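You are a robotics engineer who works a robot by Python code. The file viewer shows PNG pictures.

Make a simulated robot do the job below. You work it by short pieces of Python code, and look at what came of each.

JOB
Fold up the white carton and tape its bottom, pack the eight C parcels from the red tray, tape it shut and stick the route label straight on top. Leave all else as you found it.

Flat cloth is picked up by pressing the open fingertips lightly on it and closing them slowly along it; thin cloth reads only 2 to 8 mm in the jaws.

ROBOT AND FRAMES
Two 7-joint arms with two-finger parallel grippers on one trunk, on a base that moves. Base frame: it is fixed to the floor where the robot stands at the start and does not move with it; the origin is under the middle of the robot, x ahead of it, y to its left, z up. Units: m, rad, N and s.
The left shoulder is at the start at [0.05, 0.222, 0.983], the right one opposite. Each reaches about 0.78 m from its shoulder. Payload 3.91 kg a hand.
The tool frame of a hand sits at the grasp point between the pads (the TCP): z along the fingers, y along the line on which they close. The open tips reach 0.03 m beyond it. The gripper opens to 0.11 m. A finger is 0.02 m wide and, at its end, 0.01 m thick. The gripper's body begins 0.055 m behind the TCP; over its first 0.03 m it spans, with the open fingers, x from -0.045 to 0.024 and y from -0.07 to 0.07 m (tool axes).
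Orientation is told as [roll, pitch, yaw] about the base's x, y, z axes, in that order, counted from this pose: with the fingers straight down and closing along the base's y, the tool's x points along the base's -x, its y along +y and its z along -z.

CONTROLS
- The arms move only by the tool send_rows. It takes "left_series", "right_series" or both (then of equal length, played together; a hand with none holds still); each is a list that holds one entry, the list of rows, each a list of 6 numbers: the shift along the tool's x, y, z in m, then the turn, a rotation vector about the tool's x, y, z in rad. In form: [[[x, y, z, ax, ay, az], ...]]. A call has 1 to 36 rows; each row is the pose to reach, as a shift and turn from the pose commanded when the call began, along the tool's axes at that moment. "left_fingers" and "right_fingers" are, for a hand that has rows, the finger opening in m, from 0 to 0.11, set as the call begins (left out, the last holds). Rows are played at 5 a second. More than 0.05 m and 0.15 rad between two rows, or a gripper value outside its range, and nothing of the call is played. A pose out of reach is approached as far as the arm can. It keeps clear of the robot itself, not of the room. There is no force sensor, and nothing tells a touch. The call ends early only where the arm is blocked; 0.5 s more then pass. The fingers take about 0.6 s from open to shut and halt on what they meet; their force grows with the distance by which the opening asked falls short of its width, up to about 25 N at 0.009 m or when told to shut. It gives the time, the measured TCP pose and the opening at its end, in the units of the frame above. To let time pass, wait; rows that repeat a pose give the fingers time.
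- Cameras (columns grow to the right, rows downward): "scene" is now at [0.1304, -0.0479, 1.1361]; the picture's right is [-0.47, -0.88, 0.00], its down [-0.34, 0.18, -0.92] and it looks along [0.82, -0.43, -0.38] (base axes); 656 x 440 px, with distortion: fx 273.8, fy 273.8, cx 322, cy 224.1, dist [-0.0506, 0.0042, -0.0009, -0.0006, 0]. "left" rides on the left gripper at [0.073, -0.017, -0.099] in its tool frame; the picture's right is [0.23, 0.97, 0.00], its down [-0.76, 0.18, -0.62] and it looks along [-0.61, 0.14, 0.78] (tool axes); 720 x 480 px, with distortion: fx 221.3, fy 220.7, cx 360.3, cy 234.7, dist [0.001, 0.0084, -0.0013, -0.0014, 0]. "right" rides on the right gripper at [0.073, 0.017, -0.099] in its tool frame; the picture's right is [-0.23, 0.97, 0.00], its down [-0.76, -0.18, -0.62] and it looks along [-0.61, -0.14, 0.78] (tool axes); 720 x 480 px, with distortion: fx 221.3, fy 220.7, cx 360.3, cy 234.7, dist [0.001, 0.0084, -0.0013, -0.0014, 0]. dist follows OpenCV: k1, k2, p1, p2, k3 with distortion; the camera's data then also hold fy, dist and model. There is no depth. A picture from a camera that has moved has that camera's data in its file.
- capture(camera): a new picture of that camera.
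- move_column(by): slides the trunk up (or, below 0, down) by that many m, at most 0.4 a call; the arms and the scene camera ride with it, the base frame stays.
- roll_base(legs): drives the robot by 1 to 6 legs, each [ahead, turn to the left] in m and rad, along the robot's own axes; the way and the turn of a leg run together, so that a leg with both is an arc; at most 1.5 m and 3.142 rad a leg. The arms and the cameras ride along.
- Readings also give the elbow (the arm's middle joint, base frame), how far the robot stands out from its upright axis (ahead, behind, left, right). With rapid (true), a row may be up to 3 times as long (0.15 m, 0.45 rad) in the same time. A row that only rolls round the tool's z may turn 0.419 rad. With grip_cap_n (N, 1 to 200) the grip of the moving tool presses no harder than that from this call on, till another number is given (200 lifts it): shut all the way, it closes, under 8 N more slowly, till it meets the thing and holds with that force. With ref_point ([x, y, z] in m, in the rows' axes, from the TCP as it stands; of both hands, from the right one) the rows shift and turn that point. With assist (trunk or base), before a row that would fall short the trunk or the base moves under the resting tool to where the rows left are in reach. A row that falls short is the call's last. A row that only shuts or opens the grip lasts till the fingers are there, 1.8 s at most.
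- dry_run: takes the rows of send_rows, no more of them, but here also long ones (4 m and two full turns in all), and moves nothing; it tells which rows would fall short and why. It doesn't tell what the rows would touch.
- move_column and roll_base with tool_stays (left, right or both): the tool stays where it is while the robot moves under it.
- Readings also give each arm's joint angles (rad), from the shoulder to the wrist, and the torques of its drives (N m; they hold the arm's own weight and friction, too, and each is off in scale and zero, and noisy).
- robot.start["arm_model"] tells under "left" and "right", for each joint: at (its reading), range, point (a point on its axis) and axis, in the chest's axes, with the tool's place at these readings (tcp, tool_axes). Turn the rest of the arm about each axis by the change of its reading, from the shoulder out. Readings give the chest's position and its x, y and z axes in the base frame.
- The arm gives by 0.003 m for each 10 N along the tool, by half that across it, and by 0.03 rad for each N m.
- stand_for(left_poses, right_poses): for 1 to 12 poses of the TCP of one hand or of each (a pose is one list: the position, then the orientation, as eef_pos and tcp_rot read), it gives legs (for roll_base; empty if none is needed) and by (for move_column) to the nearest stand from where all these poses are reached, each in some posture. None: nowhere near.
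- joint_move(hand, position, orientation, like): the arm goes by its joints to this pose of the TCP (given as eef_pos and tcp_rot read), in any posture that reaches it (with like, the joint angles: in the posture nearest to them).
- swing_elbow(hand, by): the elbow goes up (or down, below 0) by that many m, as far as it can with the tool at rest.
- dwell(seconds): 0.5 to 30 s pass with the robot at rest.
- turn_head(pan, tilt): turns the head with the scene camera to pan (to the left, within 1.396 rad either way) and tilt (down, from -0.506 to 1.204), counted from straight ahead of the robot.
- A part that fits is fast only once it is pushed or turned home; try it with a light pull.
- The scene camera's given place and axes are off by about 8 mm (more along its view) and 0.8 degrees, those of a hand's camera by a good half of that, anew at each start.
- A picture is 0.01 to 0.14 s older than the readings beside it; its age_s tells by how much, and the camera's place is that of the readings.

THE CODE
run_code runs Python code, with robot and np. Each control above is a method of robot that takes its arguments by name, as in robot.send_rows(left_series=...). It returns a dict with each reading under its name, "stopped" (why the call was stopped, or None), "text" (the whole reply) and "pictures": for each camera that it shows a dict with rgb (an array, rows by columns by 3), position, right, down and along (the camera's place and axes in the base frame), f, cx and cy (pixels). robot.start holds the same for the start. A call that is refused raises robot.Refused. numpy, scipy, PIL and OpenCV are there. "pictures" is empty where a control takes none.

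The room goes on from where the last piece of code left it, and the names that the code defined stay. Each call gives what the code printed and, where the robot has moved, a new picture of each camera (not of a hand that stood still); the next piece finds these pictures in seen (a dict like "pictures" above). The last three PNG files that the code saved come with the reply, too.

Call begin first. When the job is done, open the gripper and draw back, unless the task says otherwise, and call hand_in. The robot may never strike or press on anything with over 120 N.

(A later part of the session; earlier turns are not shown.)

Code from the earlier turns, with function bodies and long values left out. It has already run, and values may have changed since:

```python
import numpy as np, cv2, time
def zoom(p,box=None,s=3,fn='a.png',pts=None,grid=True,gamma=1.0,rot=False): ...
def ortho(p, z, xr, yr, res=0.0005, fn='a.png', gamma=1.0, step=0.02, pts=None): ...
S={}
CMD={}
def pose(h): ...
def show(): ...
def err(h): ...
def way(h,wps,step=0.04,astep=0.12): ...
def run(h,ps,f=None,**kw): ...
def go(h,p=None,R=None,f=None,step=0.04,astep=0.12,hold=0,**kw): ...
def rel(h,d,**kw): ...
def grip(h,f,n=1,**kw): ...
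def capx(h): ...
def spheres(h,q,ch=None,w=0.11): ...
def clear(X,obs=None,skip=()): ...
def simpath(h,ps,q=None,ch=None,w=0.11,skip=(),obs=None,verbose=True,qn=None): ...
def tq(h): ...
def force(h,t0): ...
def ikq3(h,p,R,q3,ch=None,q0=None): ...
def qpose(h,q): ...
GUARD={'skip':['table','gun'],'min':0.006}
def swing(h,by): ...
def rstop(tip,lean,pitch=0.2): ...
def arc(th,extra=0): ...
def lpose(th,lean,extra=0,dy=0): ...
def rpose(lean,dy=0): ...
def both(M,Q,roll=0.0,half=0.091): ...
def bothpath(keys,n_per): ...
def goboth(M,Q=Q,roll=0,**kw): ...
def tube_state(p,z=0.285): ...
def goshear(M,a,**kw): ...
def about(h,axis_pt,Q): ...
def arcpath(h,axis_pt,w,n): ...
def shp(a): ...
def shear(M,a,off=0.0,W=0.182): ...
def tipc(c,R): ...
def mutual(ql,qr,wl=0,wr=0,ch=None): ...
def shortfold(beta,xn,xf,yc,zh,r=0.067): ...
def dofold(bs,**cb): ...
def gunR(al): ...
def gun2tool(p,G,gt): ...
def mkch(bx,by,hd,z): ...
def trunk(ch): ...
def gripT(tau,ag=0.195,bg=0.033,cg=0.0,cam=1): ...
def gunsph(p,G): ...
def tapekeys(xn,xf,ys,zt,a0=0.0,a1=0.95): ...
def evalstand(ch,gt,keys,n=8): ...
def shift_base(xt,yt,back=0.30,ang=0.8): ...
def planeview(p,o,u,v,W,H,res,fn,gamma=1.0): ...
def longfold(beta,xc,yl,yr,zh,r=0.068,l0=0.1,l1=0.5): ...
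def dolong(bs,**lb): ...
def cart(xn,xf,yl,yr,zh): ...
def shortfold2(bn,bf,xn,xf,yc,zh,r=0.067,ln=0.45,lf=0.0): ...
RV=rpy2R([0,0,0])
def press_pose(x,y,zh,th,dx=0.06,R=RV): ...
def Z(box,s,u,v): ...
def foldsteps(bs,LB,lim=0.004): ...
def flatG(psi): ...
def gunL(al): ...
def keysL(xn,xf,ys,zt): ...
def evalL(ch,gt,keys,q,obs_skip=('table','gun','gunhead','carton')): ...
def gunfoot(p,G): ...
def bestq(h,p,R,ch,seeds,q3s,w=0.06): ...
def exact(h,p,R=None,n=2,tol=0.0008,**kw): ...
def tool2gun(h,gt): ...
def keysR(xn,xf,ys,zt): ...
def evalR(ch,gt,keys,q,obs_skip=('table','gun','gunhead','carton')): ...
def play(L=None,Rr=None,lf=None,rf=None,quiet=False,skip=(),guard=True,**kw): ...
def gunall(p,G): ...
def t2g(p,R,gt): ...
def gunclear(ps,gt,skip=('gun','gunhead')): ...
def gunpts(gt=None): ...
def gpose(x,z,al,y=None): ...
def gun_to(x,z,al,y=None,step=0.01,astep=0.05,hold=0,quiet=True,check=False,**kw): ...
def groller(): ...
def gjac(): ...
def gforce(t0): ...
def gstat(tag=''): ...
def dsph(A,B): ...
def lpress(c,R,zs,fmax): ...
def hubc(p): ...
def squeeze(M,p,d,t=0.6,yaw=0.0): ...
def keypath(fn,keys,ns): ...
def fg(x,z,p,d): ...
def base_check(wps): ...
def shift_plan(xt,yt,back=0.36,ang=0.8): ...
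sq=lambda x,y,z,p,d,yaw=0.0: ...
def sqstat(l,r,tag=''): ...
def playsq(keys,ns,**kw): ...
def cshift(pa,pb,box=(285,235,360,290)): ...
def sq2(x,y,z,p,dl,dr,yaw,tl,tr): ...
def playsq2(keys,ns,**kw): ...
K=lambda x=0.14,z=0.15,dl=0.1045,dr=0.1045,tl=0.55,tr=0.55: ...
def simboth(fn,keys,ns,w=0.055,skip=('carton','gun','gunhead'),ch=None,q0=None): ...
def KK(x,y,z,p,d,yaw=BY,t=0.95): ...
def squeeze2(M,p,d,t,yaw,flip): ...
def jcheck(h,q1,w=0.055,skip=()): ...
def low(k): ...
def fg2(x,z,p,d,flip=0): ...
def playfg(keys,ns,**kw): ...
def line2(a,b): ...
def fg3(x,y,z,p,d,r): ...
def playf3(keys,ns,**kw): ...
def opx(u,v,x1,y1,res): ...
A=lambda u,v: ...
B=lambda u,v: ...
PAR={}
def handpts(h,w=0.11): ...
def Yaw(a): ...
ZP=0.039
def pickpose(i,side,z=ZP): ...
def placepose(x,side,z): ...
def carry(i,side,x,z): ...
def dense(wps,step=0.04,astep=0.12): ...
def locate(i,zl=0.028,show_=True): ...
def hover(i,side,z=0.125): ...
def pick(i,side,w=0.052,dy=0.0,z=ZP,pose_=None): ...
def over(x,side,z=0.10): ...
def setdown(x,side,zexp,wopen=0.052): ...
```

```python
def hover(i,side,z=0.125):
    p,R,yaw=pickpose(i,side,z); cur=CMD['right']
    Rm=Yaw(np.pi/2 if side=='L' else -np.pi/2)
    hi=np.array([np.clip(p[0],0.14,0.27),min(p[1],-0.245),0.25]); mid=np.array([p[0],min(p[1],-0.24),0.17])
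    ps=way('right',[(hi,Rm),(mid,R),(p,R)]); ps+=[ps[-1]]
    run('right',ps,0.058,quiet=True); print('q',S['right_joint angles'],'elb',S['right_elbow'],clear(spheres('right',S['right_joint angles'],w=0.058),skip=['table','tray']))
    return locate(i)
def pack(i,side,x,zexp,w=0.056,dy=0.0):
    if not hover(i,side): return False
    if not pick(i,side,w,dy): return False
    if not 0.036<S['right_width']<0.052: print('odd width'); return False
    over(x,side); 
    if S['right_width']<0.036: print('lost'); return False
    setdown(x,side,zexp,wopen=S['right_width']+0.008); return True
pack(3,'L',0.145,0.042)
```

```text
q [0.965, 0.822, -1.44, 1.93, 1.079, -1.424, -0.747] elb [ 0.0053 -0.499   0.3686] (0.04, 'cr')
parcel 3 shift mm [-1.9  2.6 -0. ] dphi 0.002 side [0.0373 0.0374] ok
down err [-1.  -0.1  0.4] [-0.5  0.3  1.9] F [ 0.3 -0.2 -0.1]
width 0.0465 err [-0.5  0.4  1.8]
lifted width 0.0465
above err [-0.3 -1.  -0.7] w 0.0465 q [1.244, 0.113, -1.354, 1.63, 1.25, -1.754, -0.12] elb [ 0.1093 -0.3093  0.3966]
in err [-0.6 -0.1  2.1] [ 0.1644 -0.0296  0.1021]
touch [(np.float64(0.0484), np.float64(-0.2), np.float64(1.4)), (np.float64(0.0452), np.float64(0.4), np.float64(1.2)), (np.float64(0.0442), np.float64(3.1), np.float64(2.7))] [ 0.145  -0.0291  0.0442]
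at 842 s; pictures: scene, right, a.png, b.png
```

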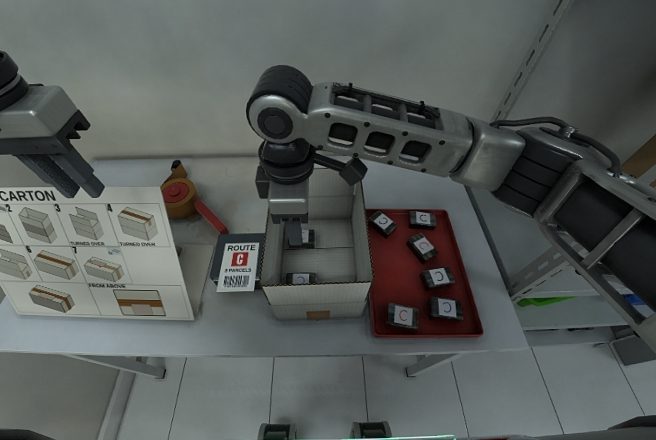

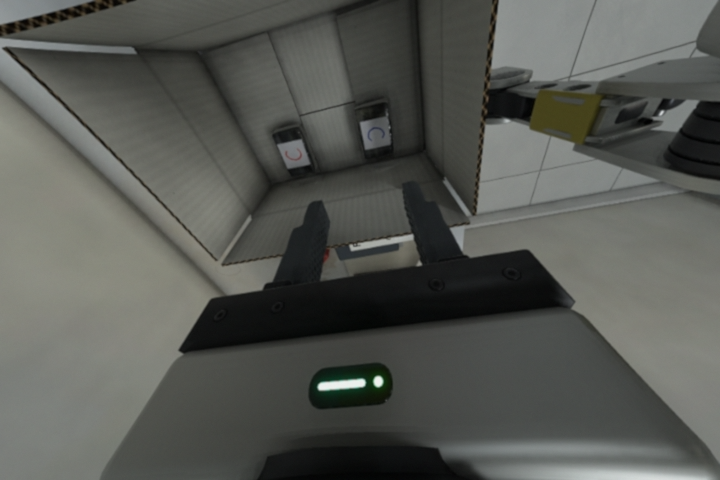

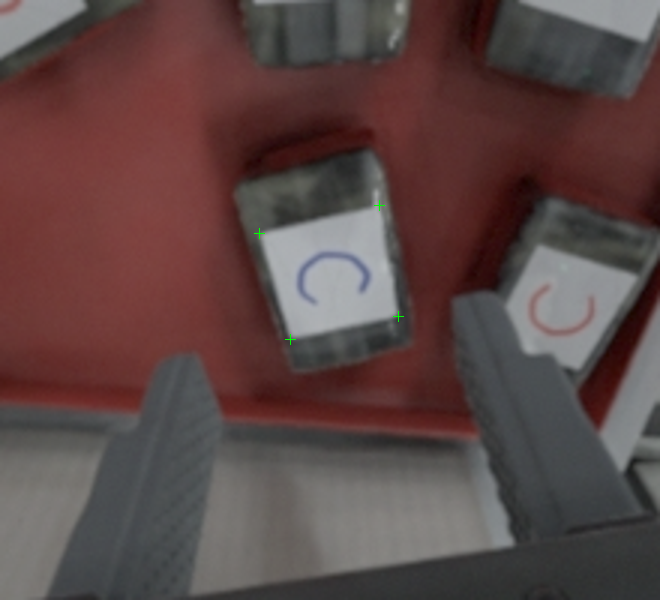

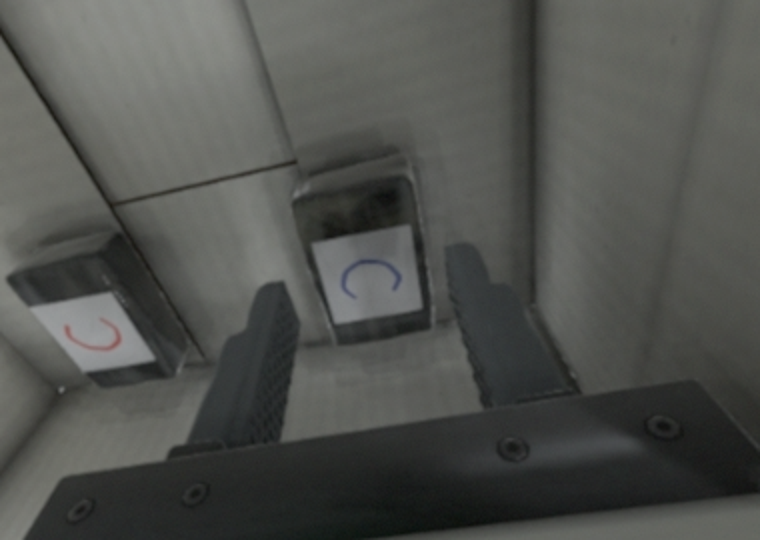

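```python
def pack(i,side,x,zexp,w=0.057,dy=0.0,extra=0.008):
    if not hover(i,side): return False
    if not pick(i,side,w,dy): return False
    if not 0.036<S['right_width']<0.052: print('odd width'); return False
    over(x,side); 
    if S['right_width']<0.036: print('lost'); return False
    setdown(x,side,zexp,wopen=S['right_width']+extra); return True
pack(7,'L',0.2066,0.039,w=0.055,extra=0.006)
```

```text
q [1.059, 0.44, -1.283, 1.175, 1.129, -1.445, -0.045] elb [ 0.071  -0.405   0.3558] (0.01, 'cr')
parcel 7 shift mm [ 0.9  1.2 -0. ] dphi -0.006 side [0.0366 0.0367] ok
down err [-1.1  0.1  0.6] [-0.4  1.9 -0.1] F [-0.3 -0.3  1.3]
width 0.0444 err [-0.5  1.9  0. ]
lifted width 0.0444
above err [ 0.2 -0.2 -2.1] w 0.0444 q [1.276, 0.082, -1.349, 1.45, 1.253, -1.721, -0.264] elb [ 0.1142 -0.3016  0.4034]
in err [-0.8  0.3 -0.5] [ 0.2058 -0.0296  0.0995]
touch [(np.float64(0.045), np.float64(0.1), np.float64(1.0)), (np.float64(0.0433), np.float64(1.7), np.float64(2.3)), (np.float64(0.0393), np.float64(1.4), np.float64(0.8)), (np.float64(0.0388), np.float64(7.0), np.float64(2.8))] [ 0.2073 -0.0297  0.0388]
at 865 s; pictures: scene, right, a.png, b.png
```

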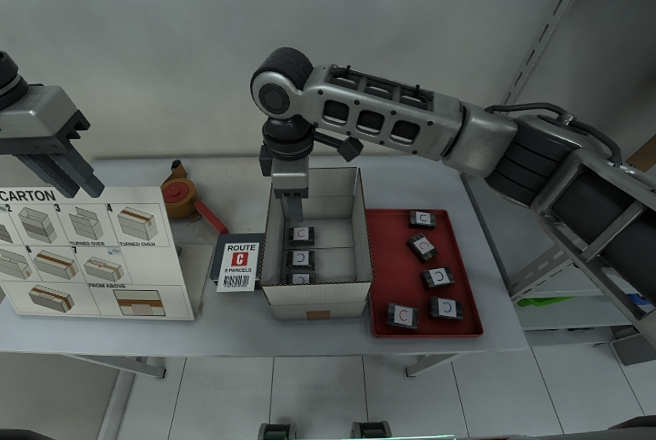

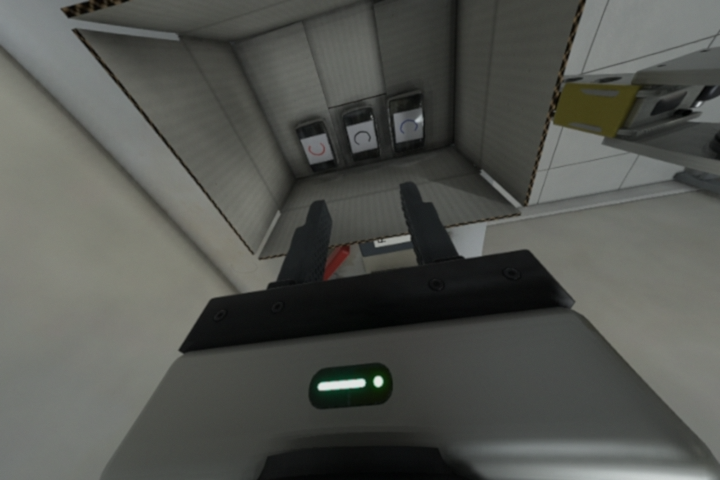

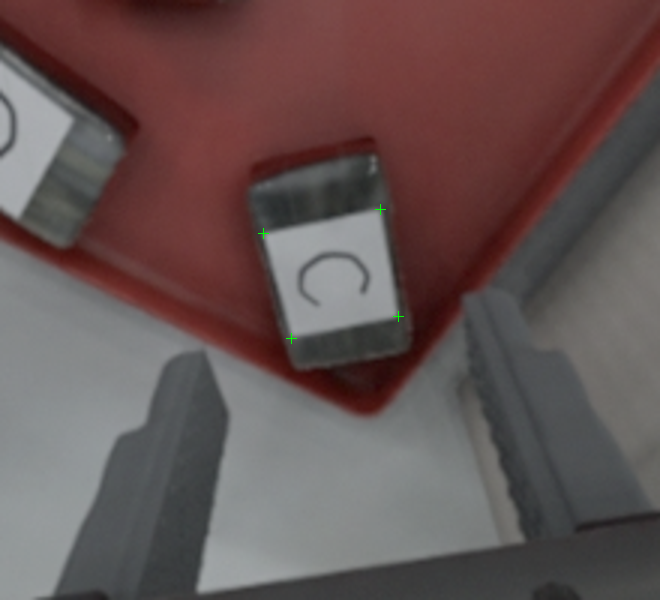

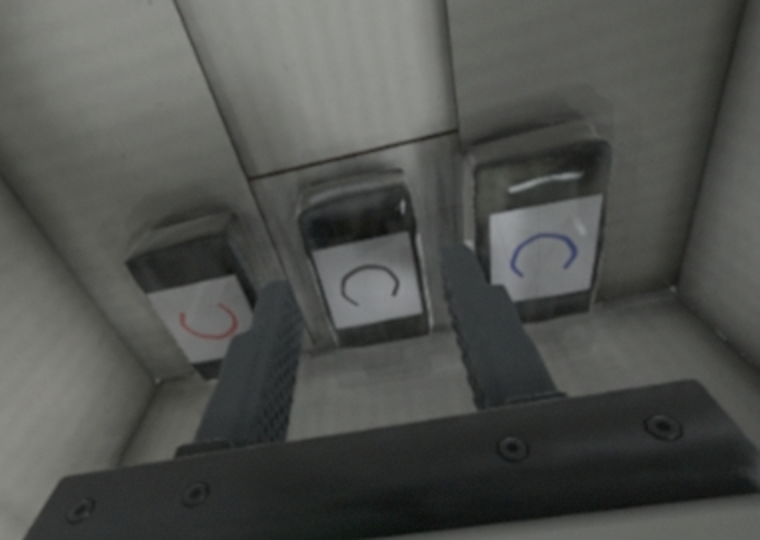

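```python
c,phi=PAR[1]; R=Yaw(phi+np.pi/2)
ps=way('right',[((0.16,-0.26,0.25),Yaw(0.6)),((c[0]+0.02,c[1]-0.015,0.18),R),((c[0],c[1]-0.004,0.125),R)]); run('right',ps+[ps[-1]],0.084,quiet=True)
print(S['right_joint angles'],clear(spheres('right',S['right_joint angles'],w=0.079),skip=['table','tray']))
locate(1)
p=capx('right'); ortho(p,0.028,(0.01,0.13),(-0.32,-0.16),res=0.0002,fn='b.png',gamma=0.6,step=0.01)
```

```text
[0.686, 0.869, -1.288, 2.203, 0.885, -1.552, 1.475] (0.024, 'cr')
parcel 1 shift mm [-0.1  0.6 -0. ] dphi -0.007 side [0.0368 0.0367] ok
at 870 s; pictures: scene, right, a.png, b.png
```

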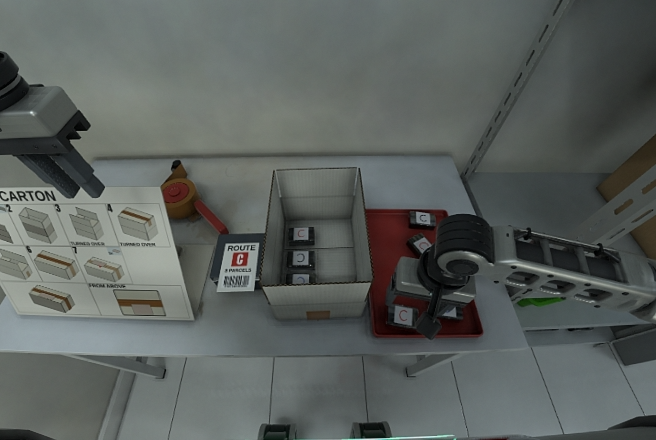

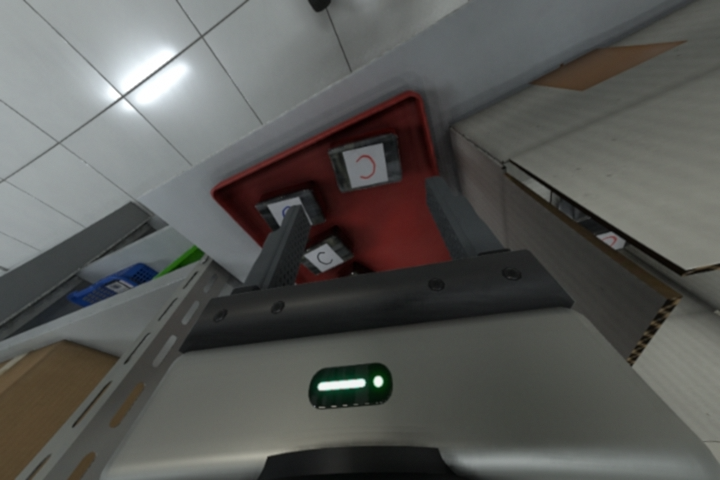

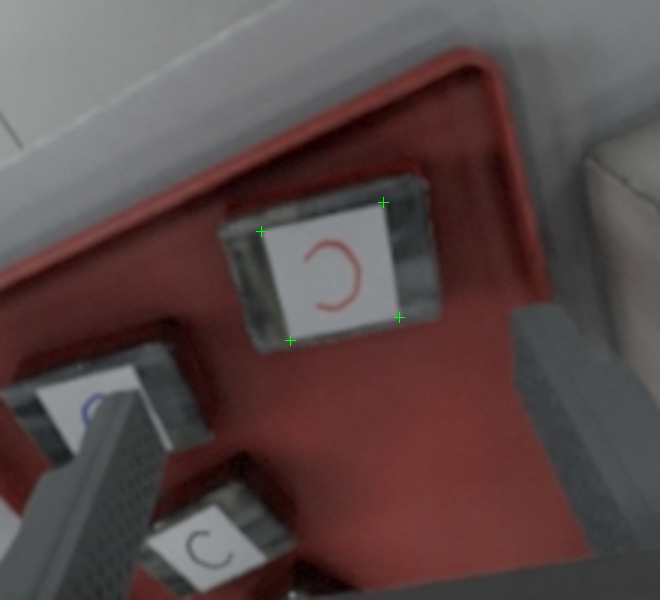

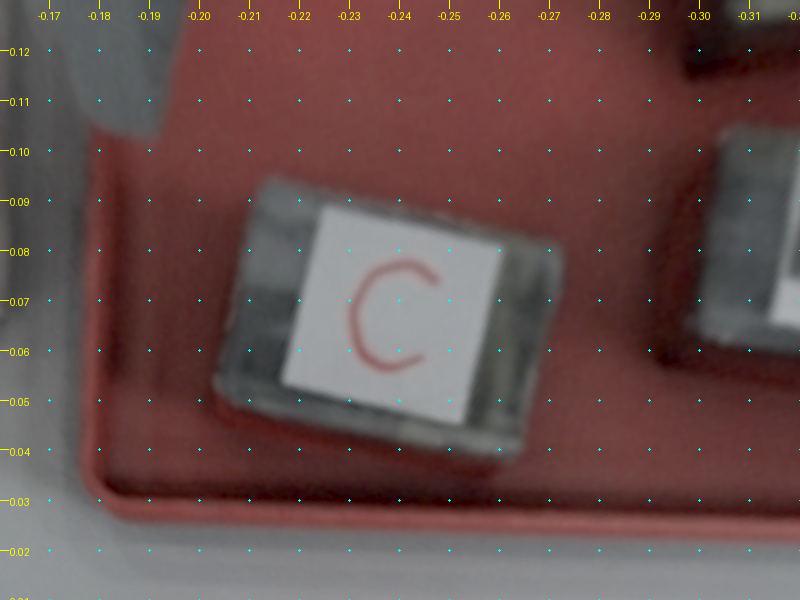

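```python
c,phi=PAR[1]; R=Yaw(phi+np.pi/2)
if pick(1,'L',w=0.078,pose_=(np.r_[c[:2],ZP],R,0)):
    zg=pose('right')[0][2]-0.04
    go('right',(0.15,-0.243,0.07),RV,step=0.025,quiet=True); go('right',(0.15,-0.243,0.048),RV,step=0.012,quiet=True); t0=tq('right')
    for z in(0.043,0.040,0.0375,0.035):
        go('right',(0.15,-0.243,z),RV,quiet=True); F=force('right',t0)[2]; print(pose('right')[0],round(F,1))
        if F>3: break
    rel('right',(0,0,0.0015),quiet=True); PAR[1]=(np.r_[pose('right')[0][:2],0.028],-np.pi/2)
    grip('right',0.076,n=2,quiet=True); rel('right',(0,0,0.03),step=0.015,quiet=True); go('right',(0.15,-0.25,0.14),quiet=True)
    go('right',*pickpose(1,'L',0.125)[:2],f=0.058,hold=1,quiet=True); locate(1)
```

```text
down err [-0.8  0.3  0.1] [-2.  -0.5  0.2] F [ 0.3  0.4 -0.5]
width 0.0657 err [-0.5  2.1 -0.5]
lifted width 0.0657
[ 0.1506 -0.2441  0.0433] 1.6
[ 0.148  -0.243   0.0414] 2.1
[ 0.1483 -0.2426  0.0392] 5.2
parcel 1 shift mm [-0.3  2.3 -0. ] dphi -0.010 side [0.0366 0.0365] ok
at 885 s; pictures: scene, right, a.png
```

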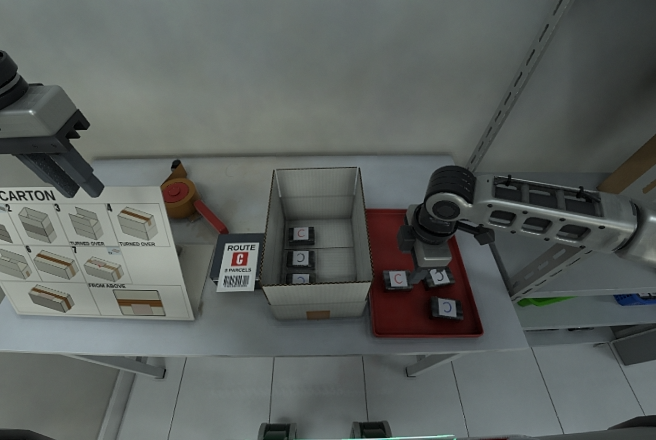

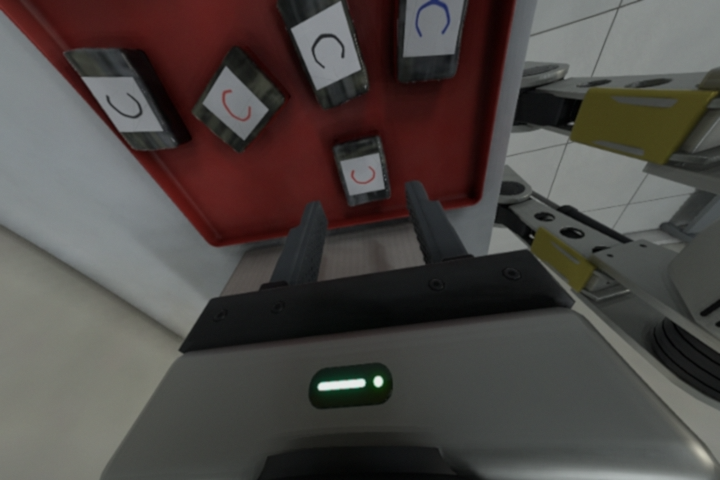

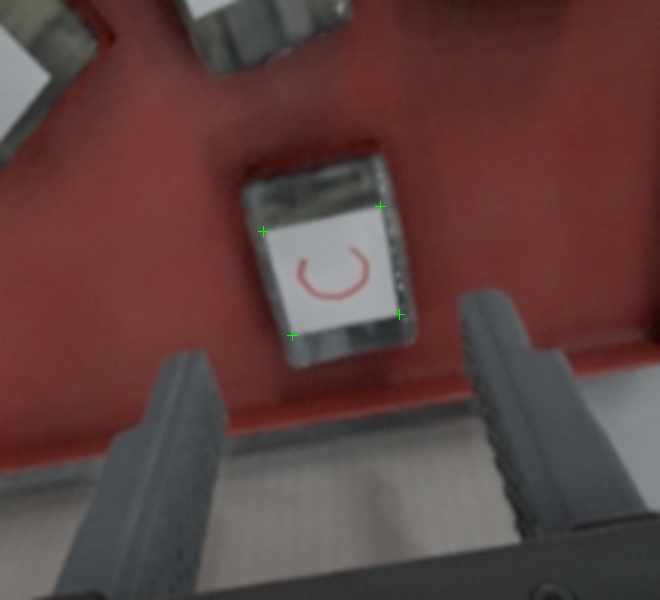

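```python
if pick(1,'L',w=0.06,z=0.042):
    over(0.2075,'L',z=0.12)
    if S['right_width']>0.036: setdown(0.2075,'L',0.067,wopen=S['right_width']+0.007)
```

```text
down err [-1.   0.7  0.8] [-0.   1.4  1.3] F [-1.2 -1.1  2.1]
width 0.0473 err [-0.1  1.5  1.3]
lifted width 0.0473
above err [-0.8 -0.7  2.5] w 0.0473 q [1.323, 0.089, -1.4, 1.449, 1.306, -1.684, -0.246] elb [ 0.1183 -0.304   0.4198]
in err [-1.1  0.5  0.5] [ 0.2064 -0.0291  0.1205]
touch [(np.float64(0.0726), np.float64(-1.2), np.float64(0.6)), (np.float64(0.0695), np.float64(-1.1), np.float64(0.5)), (np.float64(0.069), np.float64(4.6), np.float64(2.5))] [ 0.2068 -0.03    0.069 ]
at 902 s; pictures: scene, right, b.png
```

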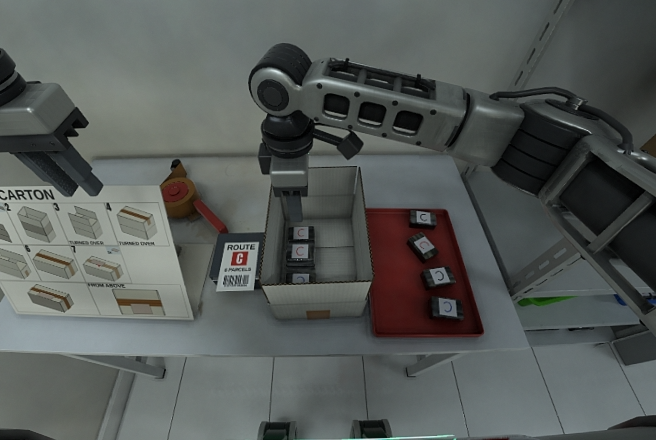

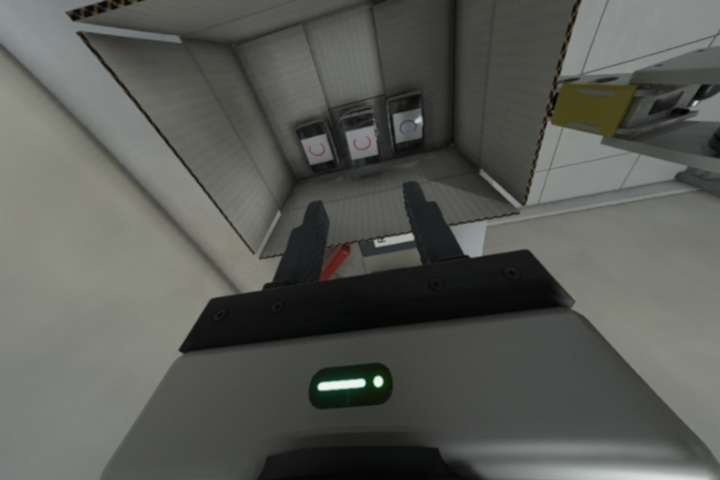

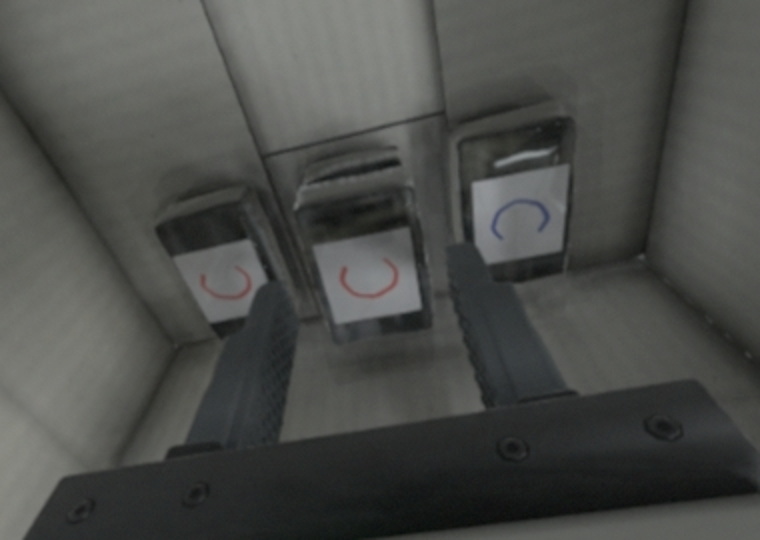

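```python
ps=way('right',[((0.2,-0.25,0.26),Yaw(np.pi/2)),((0.2,-0.26,0.26),Yaw(0)),((0.22,-0.28,0.26),Yaw(-np.pi/2))],astep=0.14); run('right',ps,quiet=True); show()
q=np.array(S['right_joint angles'])
for i,side,x,z in [(8,'R',0.265,0.0425),(2,'R',0.145,0.0425),(4,'R',0.205,0.0395)]:
    W=carry(i,side,x,z); P=dense([CMD['right']]+W[::-1][4:])+dense(W)
    qs,me,mm,wo=simpath('right',P,q=q,w=0.056,skip=['gun','gunhead','table','tray'],verbose=False); qs=np.array(qs)
    print(i,'err %.3f margin %.2f'%(me,mm),wo,'min',np.round(qs.min(0),2),'max',np.round(qs.max(0),2))
```

```text
left [0.1389 0.2398 0.3699] [-0.001 -0.003 -0.009] w 0.0249 q [1.368, 1.262, -1.077, 2.079, 1.665, -1.861, 0.81] elb [-0.0618  0.4285  0.4759]
right [ 0.2188 -0.2808  0.2597] [ 0.001  0.003 -1.573] w 0.0544 q [1.138, 0.789, -1.126, 1.805, 1.307, -1.758, 2.496] elb [ 0.0266 -0.4952  0.4016]
base [-0.2201 -0.0727 -0.004 ] chest [-0.2214 -0.074   0.4866] travel [-0.483, -0.001] t 908.7
8 err 0.000 margin 0.24 (0.005, 'cf', 28) min [ 0.96  0.05 -1.39  0.79  1.   -1.77  2.11] max [ 1.22  0.8  -1.13  1.81  1.3  -1.24  2.7 ]
2 err 0.000 margin 0.05 (0.002, 'cr', 30) min [ 0.59  0.28 -1.5   1.51  0.86 -1.83  2.49] max [ 1.15  1.14 -1.09  2.18  1.35 -1.19  2.96]
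4 err 0.000 margin 0.17 (0.003, 'cr', 32) min [ 0.71  0.19 -1.44  1.25  0.94 -1.81  2.28] max [ 1.18  1.07 -1.09  2.09  1.34 -1.22  2.83]
at 909 s; pictures: scene, right
```

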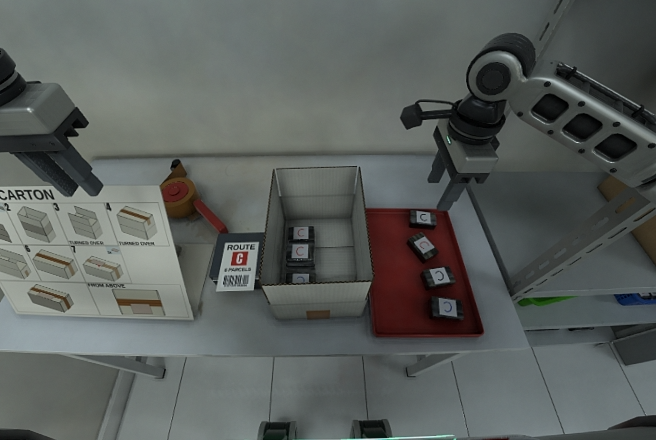

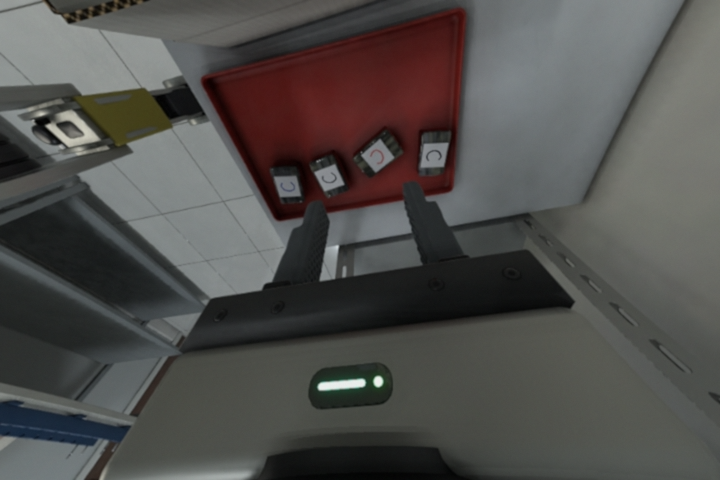

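```python
def over(x,side,z=0.10):
    p,R=CMD['right']; q,Rq=placepose(x,side,z); xm=np.clip(x,0.165,0.245)
    up=np.array([p[0],min(p[1],-0.24),0.13])
    ps=way('right',[(up,R),(np.r_[np.clip(p[0],0.14,0.27),max(up[1],-0.3),0.255],R),(np.r_[np.clip(p[0],0.14,0.27),-0.25,0.255],Rq),(np.r_[xm,q[1],0.255],Rq)],step=0.035)
    run('right',ps+[ps[-1]],quiet=True)
    if side=='R': swing('right',0.04)
    e=err('right')[0]; print('above err',np.round(e*1000,1),'w',S['right_width'],'q',S['right_joint angles'],'elb',S['right_elbow'])
    go('right',np.r_[xm,q[1]-e[1]*0.5,z],Rq,step=0.025,quiet=True,skip=('tray',)); print('in err',np.round(err('right')[0]*1000,1),pose('right')[0],S['right_joint angles'])
    simpath('right',way('right',[placepose(x,side,0.04)]),w=0.05,skip=['table','tray','cn','cf','cl'])
p,R,yaw=pickpose(6,'L',0.125)
ps=way('right',[((0.22,-0.29,0.24),R),(p,R)]); run('right',ps+[ps[-1]],0.058,quiet=True); show()
if locate(6) and pick(6,'L',w=0.056): over(0.265,'R')
```

```text
left [0.1388 0.2398 0.3699] [-0.001 -0.003 -0.009] w 0.0249 q [1.365, 1.262, -1.079, 2.08, 1.663, -1.857, 0.808] elb [-0.0629  0.4253  0.4741]
right [ 0.2271 -0.3233  0.1247] [-0.001  0.002  0.485] w 0.0577 q [1.004, 0.836, -1.347, 1.602, 1.189, -1.381, 0.274] elb [ 0.0098 -0.5051  0.3781]
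base [-0.2201 -0.0727 -0.004 ] chest [-0.2224 -0.0735  0.4879] travel [-0.483, -0.001] t 913.7
parcel 6 shift mm [ 1.   0.6 -0. ] dphi 0.001 side [0.0366 0.0366] ok
down err [0.4 1.6 0.2] [-1.  -0.9  1.7] F [ 1.9  0.4 -1.5]
width 0.0469 err [-1.1 -0.8  1.9]
lifted width 0.0469
right q [1.391, 0.257, -1.456, 1.449, 1.391, -1.614, 2.747] elb [ 0.1143 -0.3499  0.4381] (0.037, 'cf')
above err [0.7 0.  0.3] w 0.0469 q [1.391, 0.257, -1.456, 1.449, 1.391, -1.614, 2.747] elb [ 0.1143 -0.3499  0.4381]
in err [-1.9 -1.1  1.1] [ 0.2431 -0.0951  0.1011] [1.129, 0.185, -1.578, 1.218, 1.19, -1.34, 2.648]
right n 2 ikerr 0.000 margin 0.44 clear (0.007, 'cr', 0) q [ 1.05  0.05 -1.6   0.87  1.18 -1.2   2.47]
at 929 s; pictures: scene, right, a.png
```

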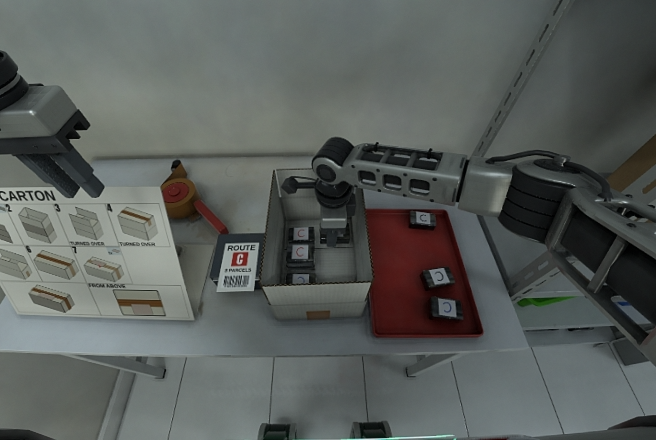

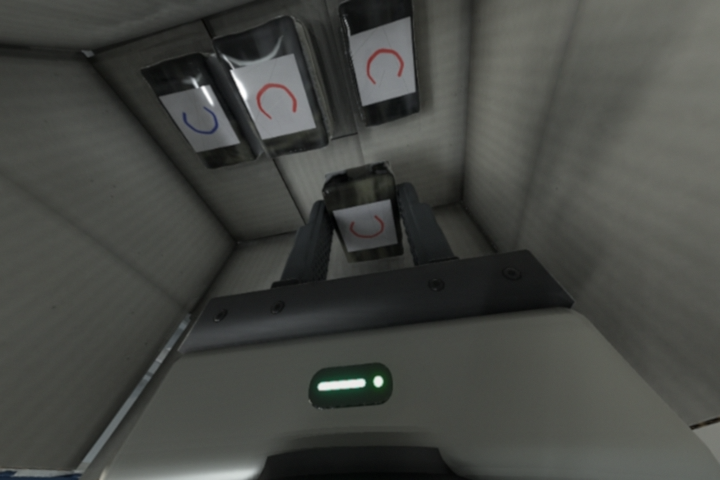

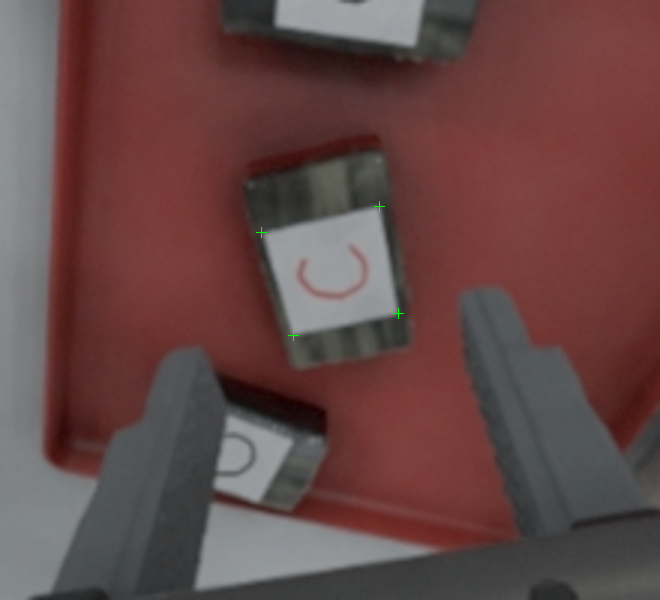

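```python
setdown(0.2665,'R',0.043,wopen=0.055)
if hover(4,'R') and pick(4,'R',w=0.056): over(0.144,'R')
```

```text
touch [(np.float64(0.0483), np.float64(0.9), np.float64(0.3)), (np.float64(0.0456), np.float64(0.1), np.float64(0.6)), (np.float64(0.0446), np.float64(3.0), np.float64(2.1))] [ 0.2683 -0.0936  0.0446]
q [1.082, 1.026, -1.573, 1.922, 1.176, -1.272, 2.396] elb [-0.0214 -0.5377  0.4037] (0.049, 'shelf')
parcel 4 shift mm [ 0.1 -1.6 -0. ] dphi -0.003 side [0.0367 0.0369] ok
down err [-0.2  0.6  1.2] [-0.1 -0.9  0.8] F [0.  0.6 0.4]
width 0.0449 err [-0.1 -0.8  0.7]
lifted width 0.0449
right q [1.347, 0.339, -1.459, 1.803, 1.375, -1.648, 3.007] elb [ 0.1081 -0.3741  0.4269] (0.037, 'cn')
above err [-0.9  1.7  0.1] w 0.0449 q [1.347, 0.339, -1.459, 1.803, 1.375, -1.648, 3.007] elb [ 0.1081 -0.3741  0.4269]
in err [-0.5  0.9 -0.2] [ 0.1645 -0.094   0.0998] [1.093, 0.3, -1.639, 1.588, 1.105, -1.377, 2.913]
right n 2 ikerr 0.000 margin 0.07 clear (0.005, 'cr', 1) q [ 0.99  0.27 -1.71  1.5   1.01 -1.27  2.93]
at 951 s; pictures: scene, right, b.png, a.png
```

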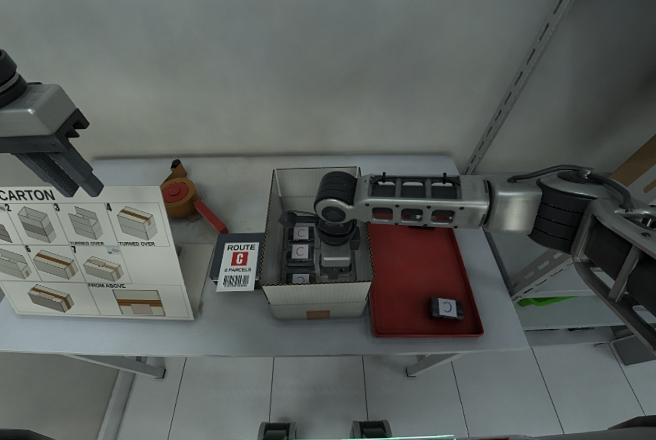

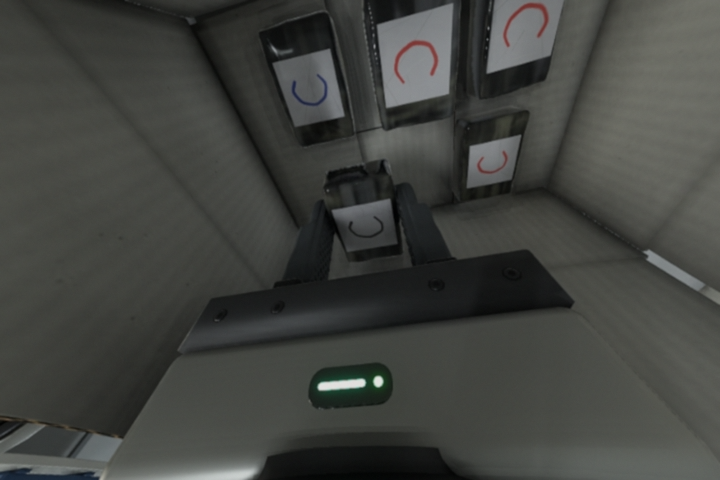

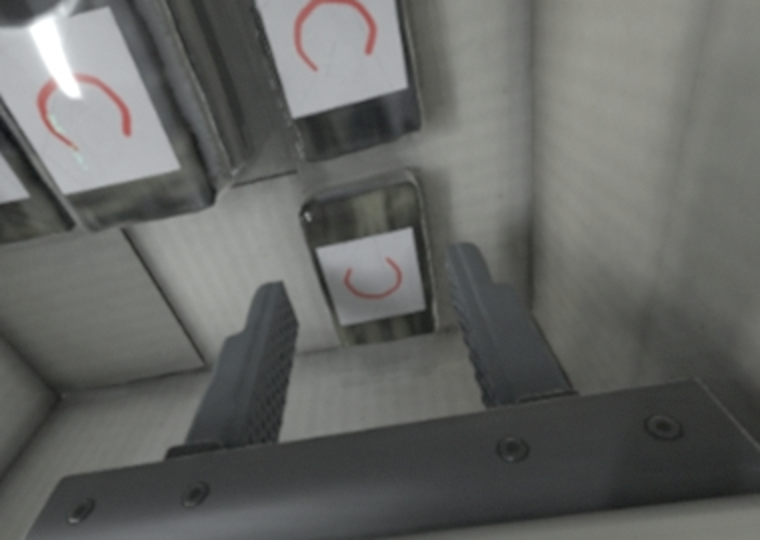

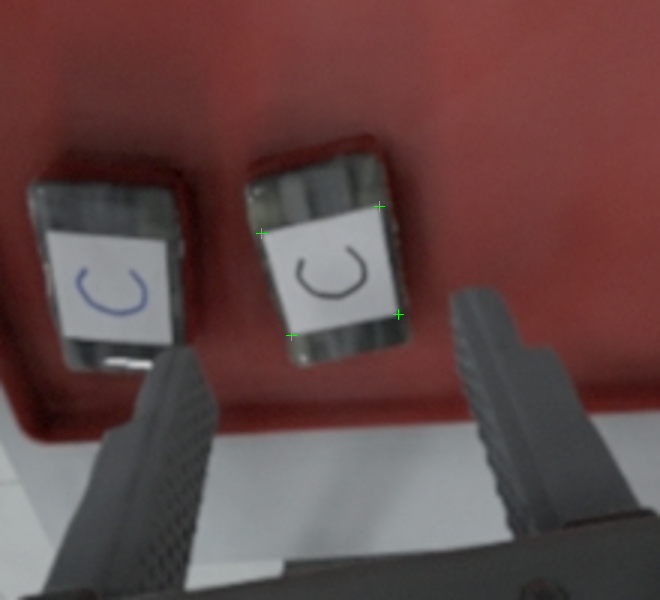

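```python
GUARD['min']=0.002
setdown(0.144,'R',0.042,wopen=0.053)
GUARD['min']=0.004
swing('right',-0.03)
p,R,yaw=pickpose(2,'L',0.125)
ps=way('right',[((0.16,-0.26,0.255),Yaw(-1.2)),((0.14,-0.29,0.23),Yaw(0.3)),((p[0]+0.02,p[1]+0.01,0.17),R),(p,R)],astep=0.14); run('right',ps+[ps[-1]],0.058,quiet=True); show()
if locate(2) and pick(2,'L',w=0.058): print('ok')
```

```text
touch [(np.float64(0.0476), np.float64(0.5), np.float64(0.6)), (np.float64(0.044), np.float64(-0.2), np.float64(-0.0)), (np.float64(0.0418), np.float64(2.6), np.float64(0.3)), (np.float64(0.0416), np.float64(9.2), np.float64(2.6))] [ 0.1444 -0.0936  0.0416]
right q [1.236, 0.326, -1.356, 1.798, 1.285, -1.733, 2.986] elb [ 0.1008 -0.3724  0.3982] (0.035, 'cn')
left [0.1389 0.2399 0.3699] [-0.003 -0.003 -0.009] w 0.0249 q [1.372, 1.26, -1.073, 2.077, 1.669, -1.866, 0.81] elb [-0.0635  0.4258  0.4739]
right [ 0.0787 -0.3446  0.127 ] [ 0.005 -0.001  1.385] w 0.0578 q [1.028, 1.218, -1.627, 2.175, 1.08, -1.229, -0.339] elb [-0.0675 -0.5695  0.4231]
base [-0.2201 -0.0727 -0.004 ] chest [-0.2208 -0.0744  0.485 ] travel [-0.483, -0.001] t 964.5
parcel 2 shift mm [-0.8  2.9 -0. ] dphi 0.005 side [0.0364 0.0364] ok
down err [-1.2  1.1 -0.2] [-0.2  0.7  1.4] F [ 0.5 -1.4 -0.4]
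width 0.0459 err [-0.5  0.8  1.3]
lifted width 0.0459
ok
at 969 s; pictures: scene, right, b.png, a.png
```

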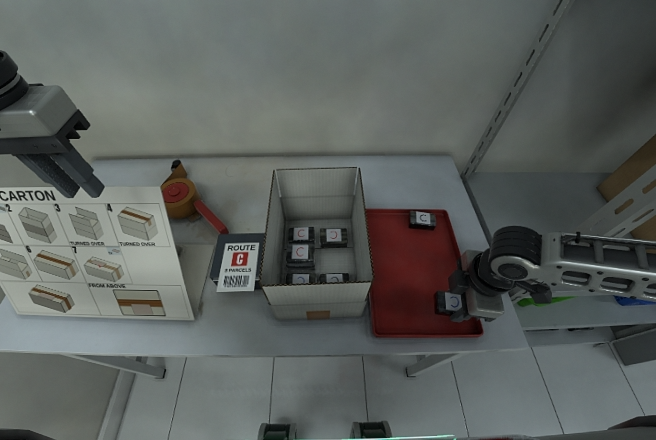

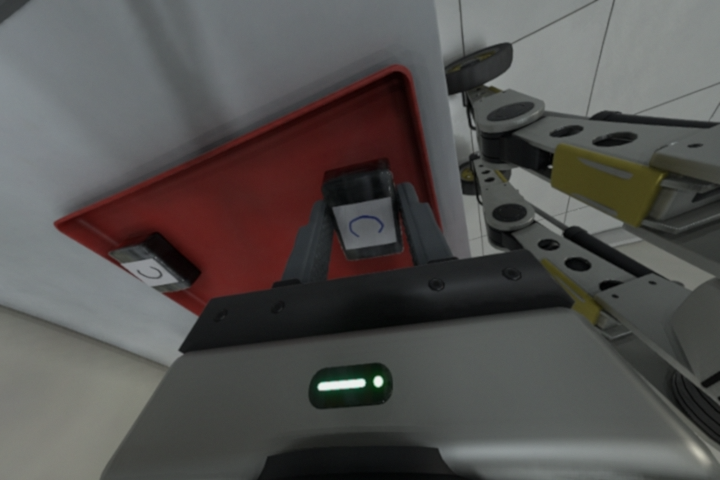

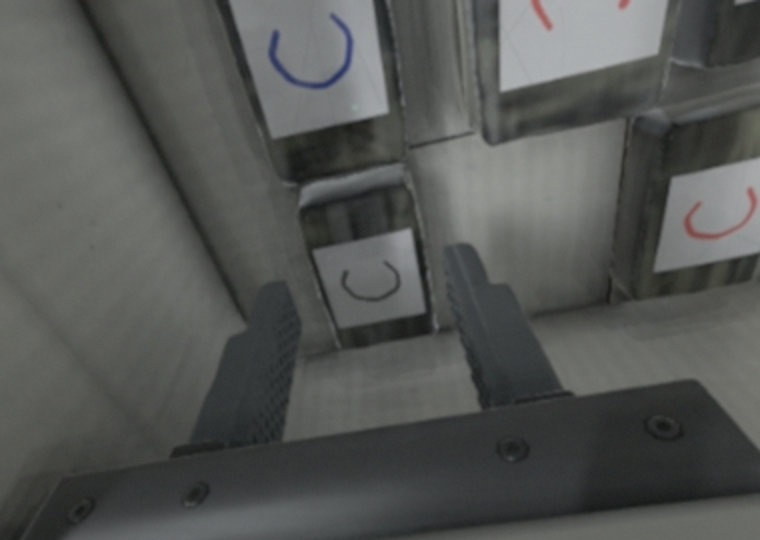

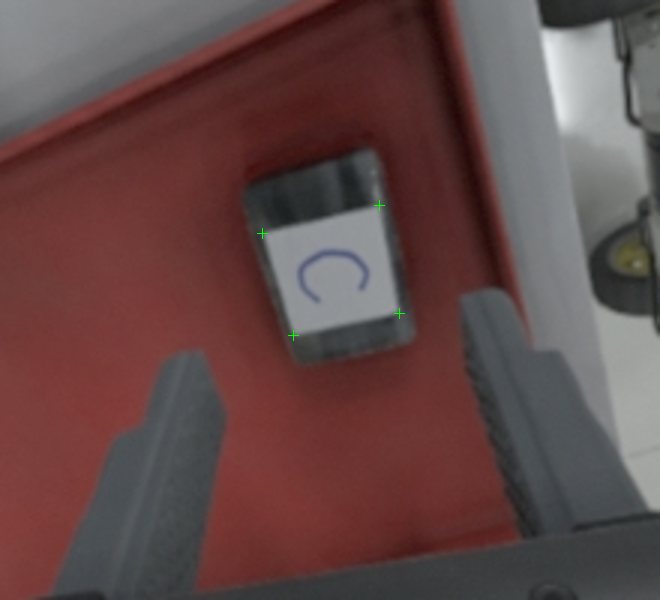

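```python
over(0.206,'R'); GUARD['min']=0.002
setdown(0.206,'R',0.0395,wopen=0.052); GUARD['min']=0.004
c,phi=PAR[8]; R=Yaw(phi+np.pi/2)
ps=way('right',[((0.24,-0.27,0.25),Yaw(-0.8)),((c[0]-0.02,c[1]+0.02,0.18),R),((c[0],c[1],0.125),R)]); run('right',ps+[ps[-1]],0.084,quiet=True)
print(S['right_joint angles'],clear(spheres('right',S['right_joint angles'],w=0.079),skip=['table','tray']))
locate(8)
```

```text
right q [1.417, 0.307, -1.532, 1.63, 1.426, -1.569, 2.885] elb [ 0.1128 -0.3676  0.446 ] (0.055, 'cr')
above err [-1.   1.  -1.3] w 0.0459 q [1.417, 0.307, -1.532, 1.63, 1.426, -1.569, 2.885] elb [ 0.1128 -0.3676  0.446 ]
in err [0.6 0.7 2.1] [ 0.2066 -0.0938  0.1021] [1.178, 0.243, -1.702, 1.408, 1.218, -1.297, 2.803]
right n 2 ikerr 0.000 margin 0.23 clear (0.007, 'cr', 0) q [ 1.08  0.18 -1.74  1.23  1.17 -1.18  2.74]
touch [(np.float64(0.0447), np.float64(-1.3), np.float64(0.2)), (np.float64(0.0421), np.float64(0.2), np.float64(0.6)), (np.float64(0.0393), np.float64(-2.2), np.float64(0.3)), (np.float64(0.0389), np.float64(5.0), np.float64(2.4))] [ 0.2069 -0.0933  0.0389]
[1.25, 0.611, -1.613, 1.084, 1.44, -1.248, 0.703] (0.031, 'shelf')
parcel 8 shift mm [ 0.4  0.8 -0. ] dphi 0.009 side [0.0362 0.0362] ok
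at 991 s; pictures: scene, right, b.png, a.png
```

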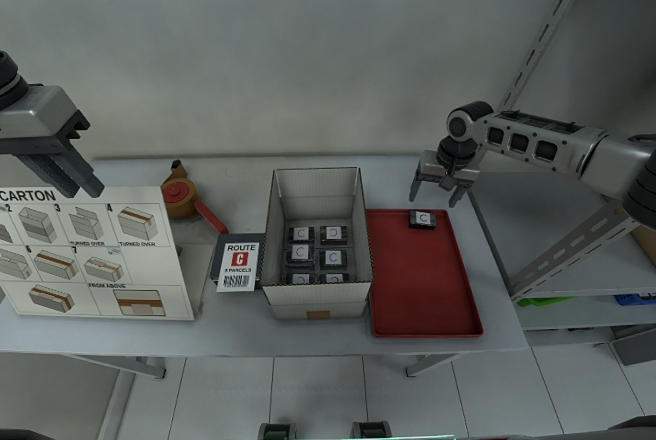

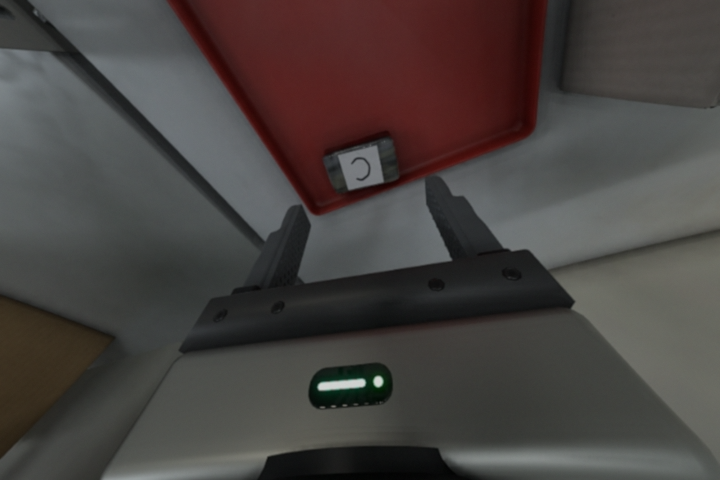

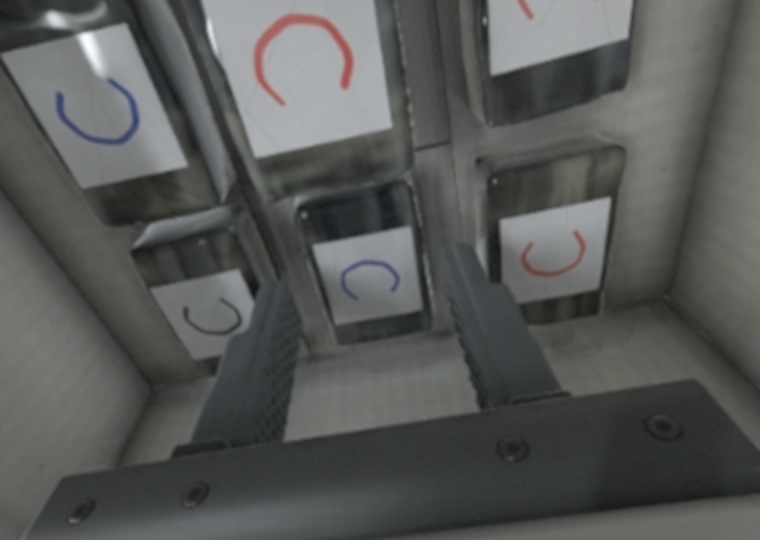

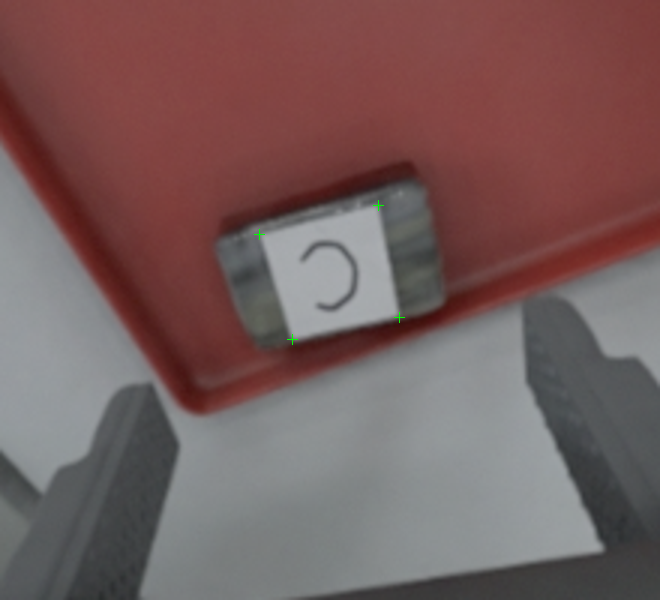

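```python
c,phi=PAR[8]; R=Yaw(phi+np.pi/2)
if pick(8,'L',w=0.082,pose_=(np.r_[c[:2],ZP],R,0)):
    go('right',(0.22,-0.305,0.07),RV,step=0.025,quiet=True); go('right',(0.22,-0.305,0.048),RV,step=0.012,quiet=True); t0=tq('right')
    for z in(0.043,0.040,0.0375,0.035):
        go('right',(0.22,-0.305,z),RV,quiet=True); F=force('right',t0)[2]; print(pose('right')[0],round(F,1))
        if F>3: break
    rel('right',(0,0,0.0015),quiet=True); PAR[8]=(np.r_[pose('right')[0][:2],0.028],-np.pi/2)
    grip('right',0.08,n=2,quiet=True); rel('right',(0,0,0.03),step=0.015,quiet=True); go('right',(0.22,-0.305,0.125),quiet=True)
    go('right',*pickpose(8,'R',0.125)[:2],f=0.058,hold=1,quiet=True)
    if locate(8,zl=0.0265) and pick(8,'R',w=0.06,z=0.041): over(0.2069,'R',z=0.12)
```

```text
down err [0.1 0.1 1. ] [-1.1  0.4  0.1] F [ 0.7  0.6 -1.5]
width 0.0682 err [-1.1  0.1  0.2]
lifted width 0.0682
[ 0.2188 -0.3045  0.0429] 0.6
[ 0.2196 -0.3041  0.0403] 1.9
[ 0.2198 -0.304   0.0399] 6.7
parcel 8 shift mm [ 0.8 -0.2 -0. ] dphi -0.044 side [0.0366 0.0368] ok
down err [0.1 0.7 0.1] [-1.1  0.5  0.1] F [ 0.3  0.4 -0.9]
width 0.0438 err [-1.1  0.4  0. ]
lifted width 0.0438
right q [1.531, 0.307, -1.662, 1.628, 1.529, -1.468, 2.896] elb [ 0.1158 -0.3673  0.4766] (0.054, 'cr')
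above err [ 0.1 -0.5  0.3] w 0.0438 q [1.531, 0.307, -1.662, 1.628, 1.529, -1.468, 2.896] elb [ 0.1158 -0.3673  0.4766]
in err [-1.5  1.   1.1] [ 0.2054 -0.0927  0.1211] [1.279, 0.244, -1.775, 1.454, 1.312, -1.272, 2.848]
right n 3 ikerr 0.000 margin 0.18 clear (0.007, 'cr', 2) q [ 1.14  0.17 -1.83  1.24  1.24 -1.13  2.77]
at 1018 s; pictures: scene, right, a.png
```

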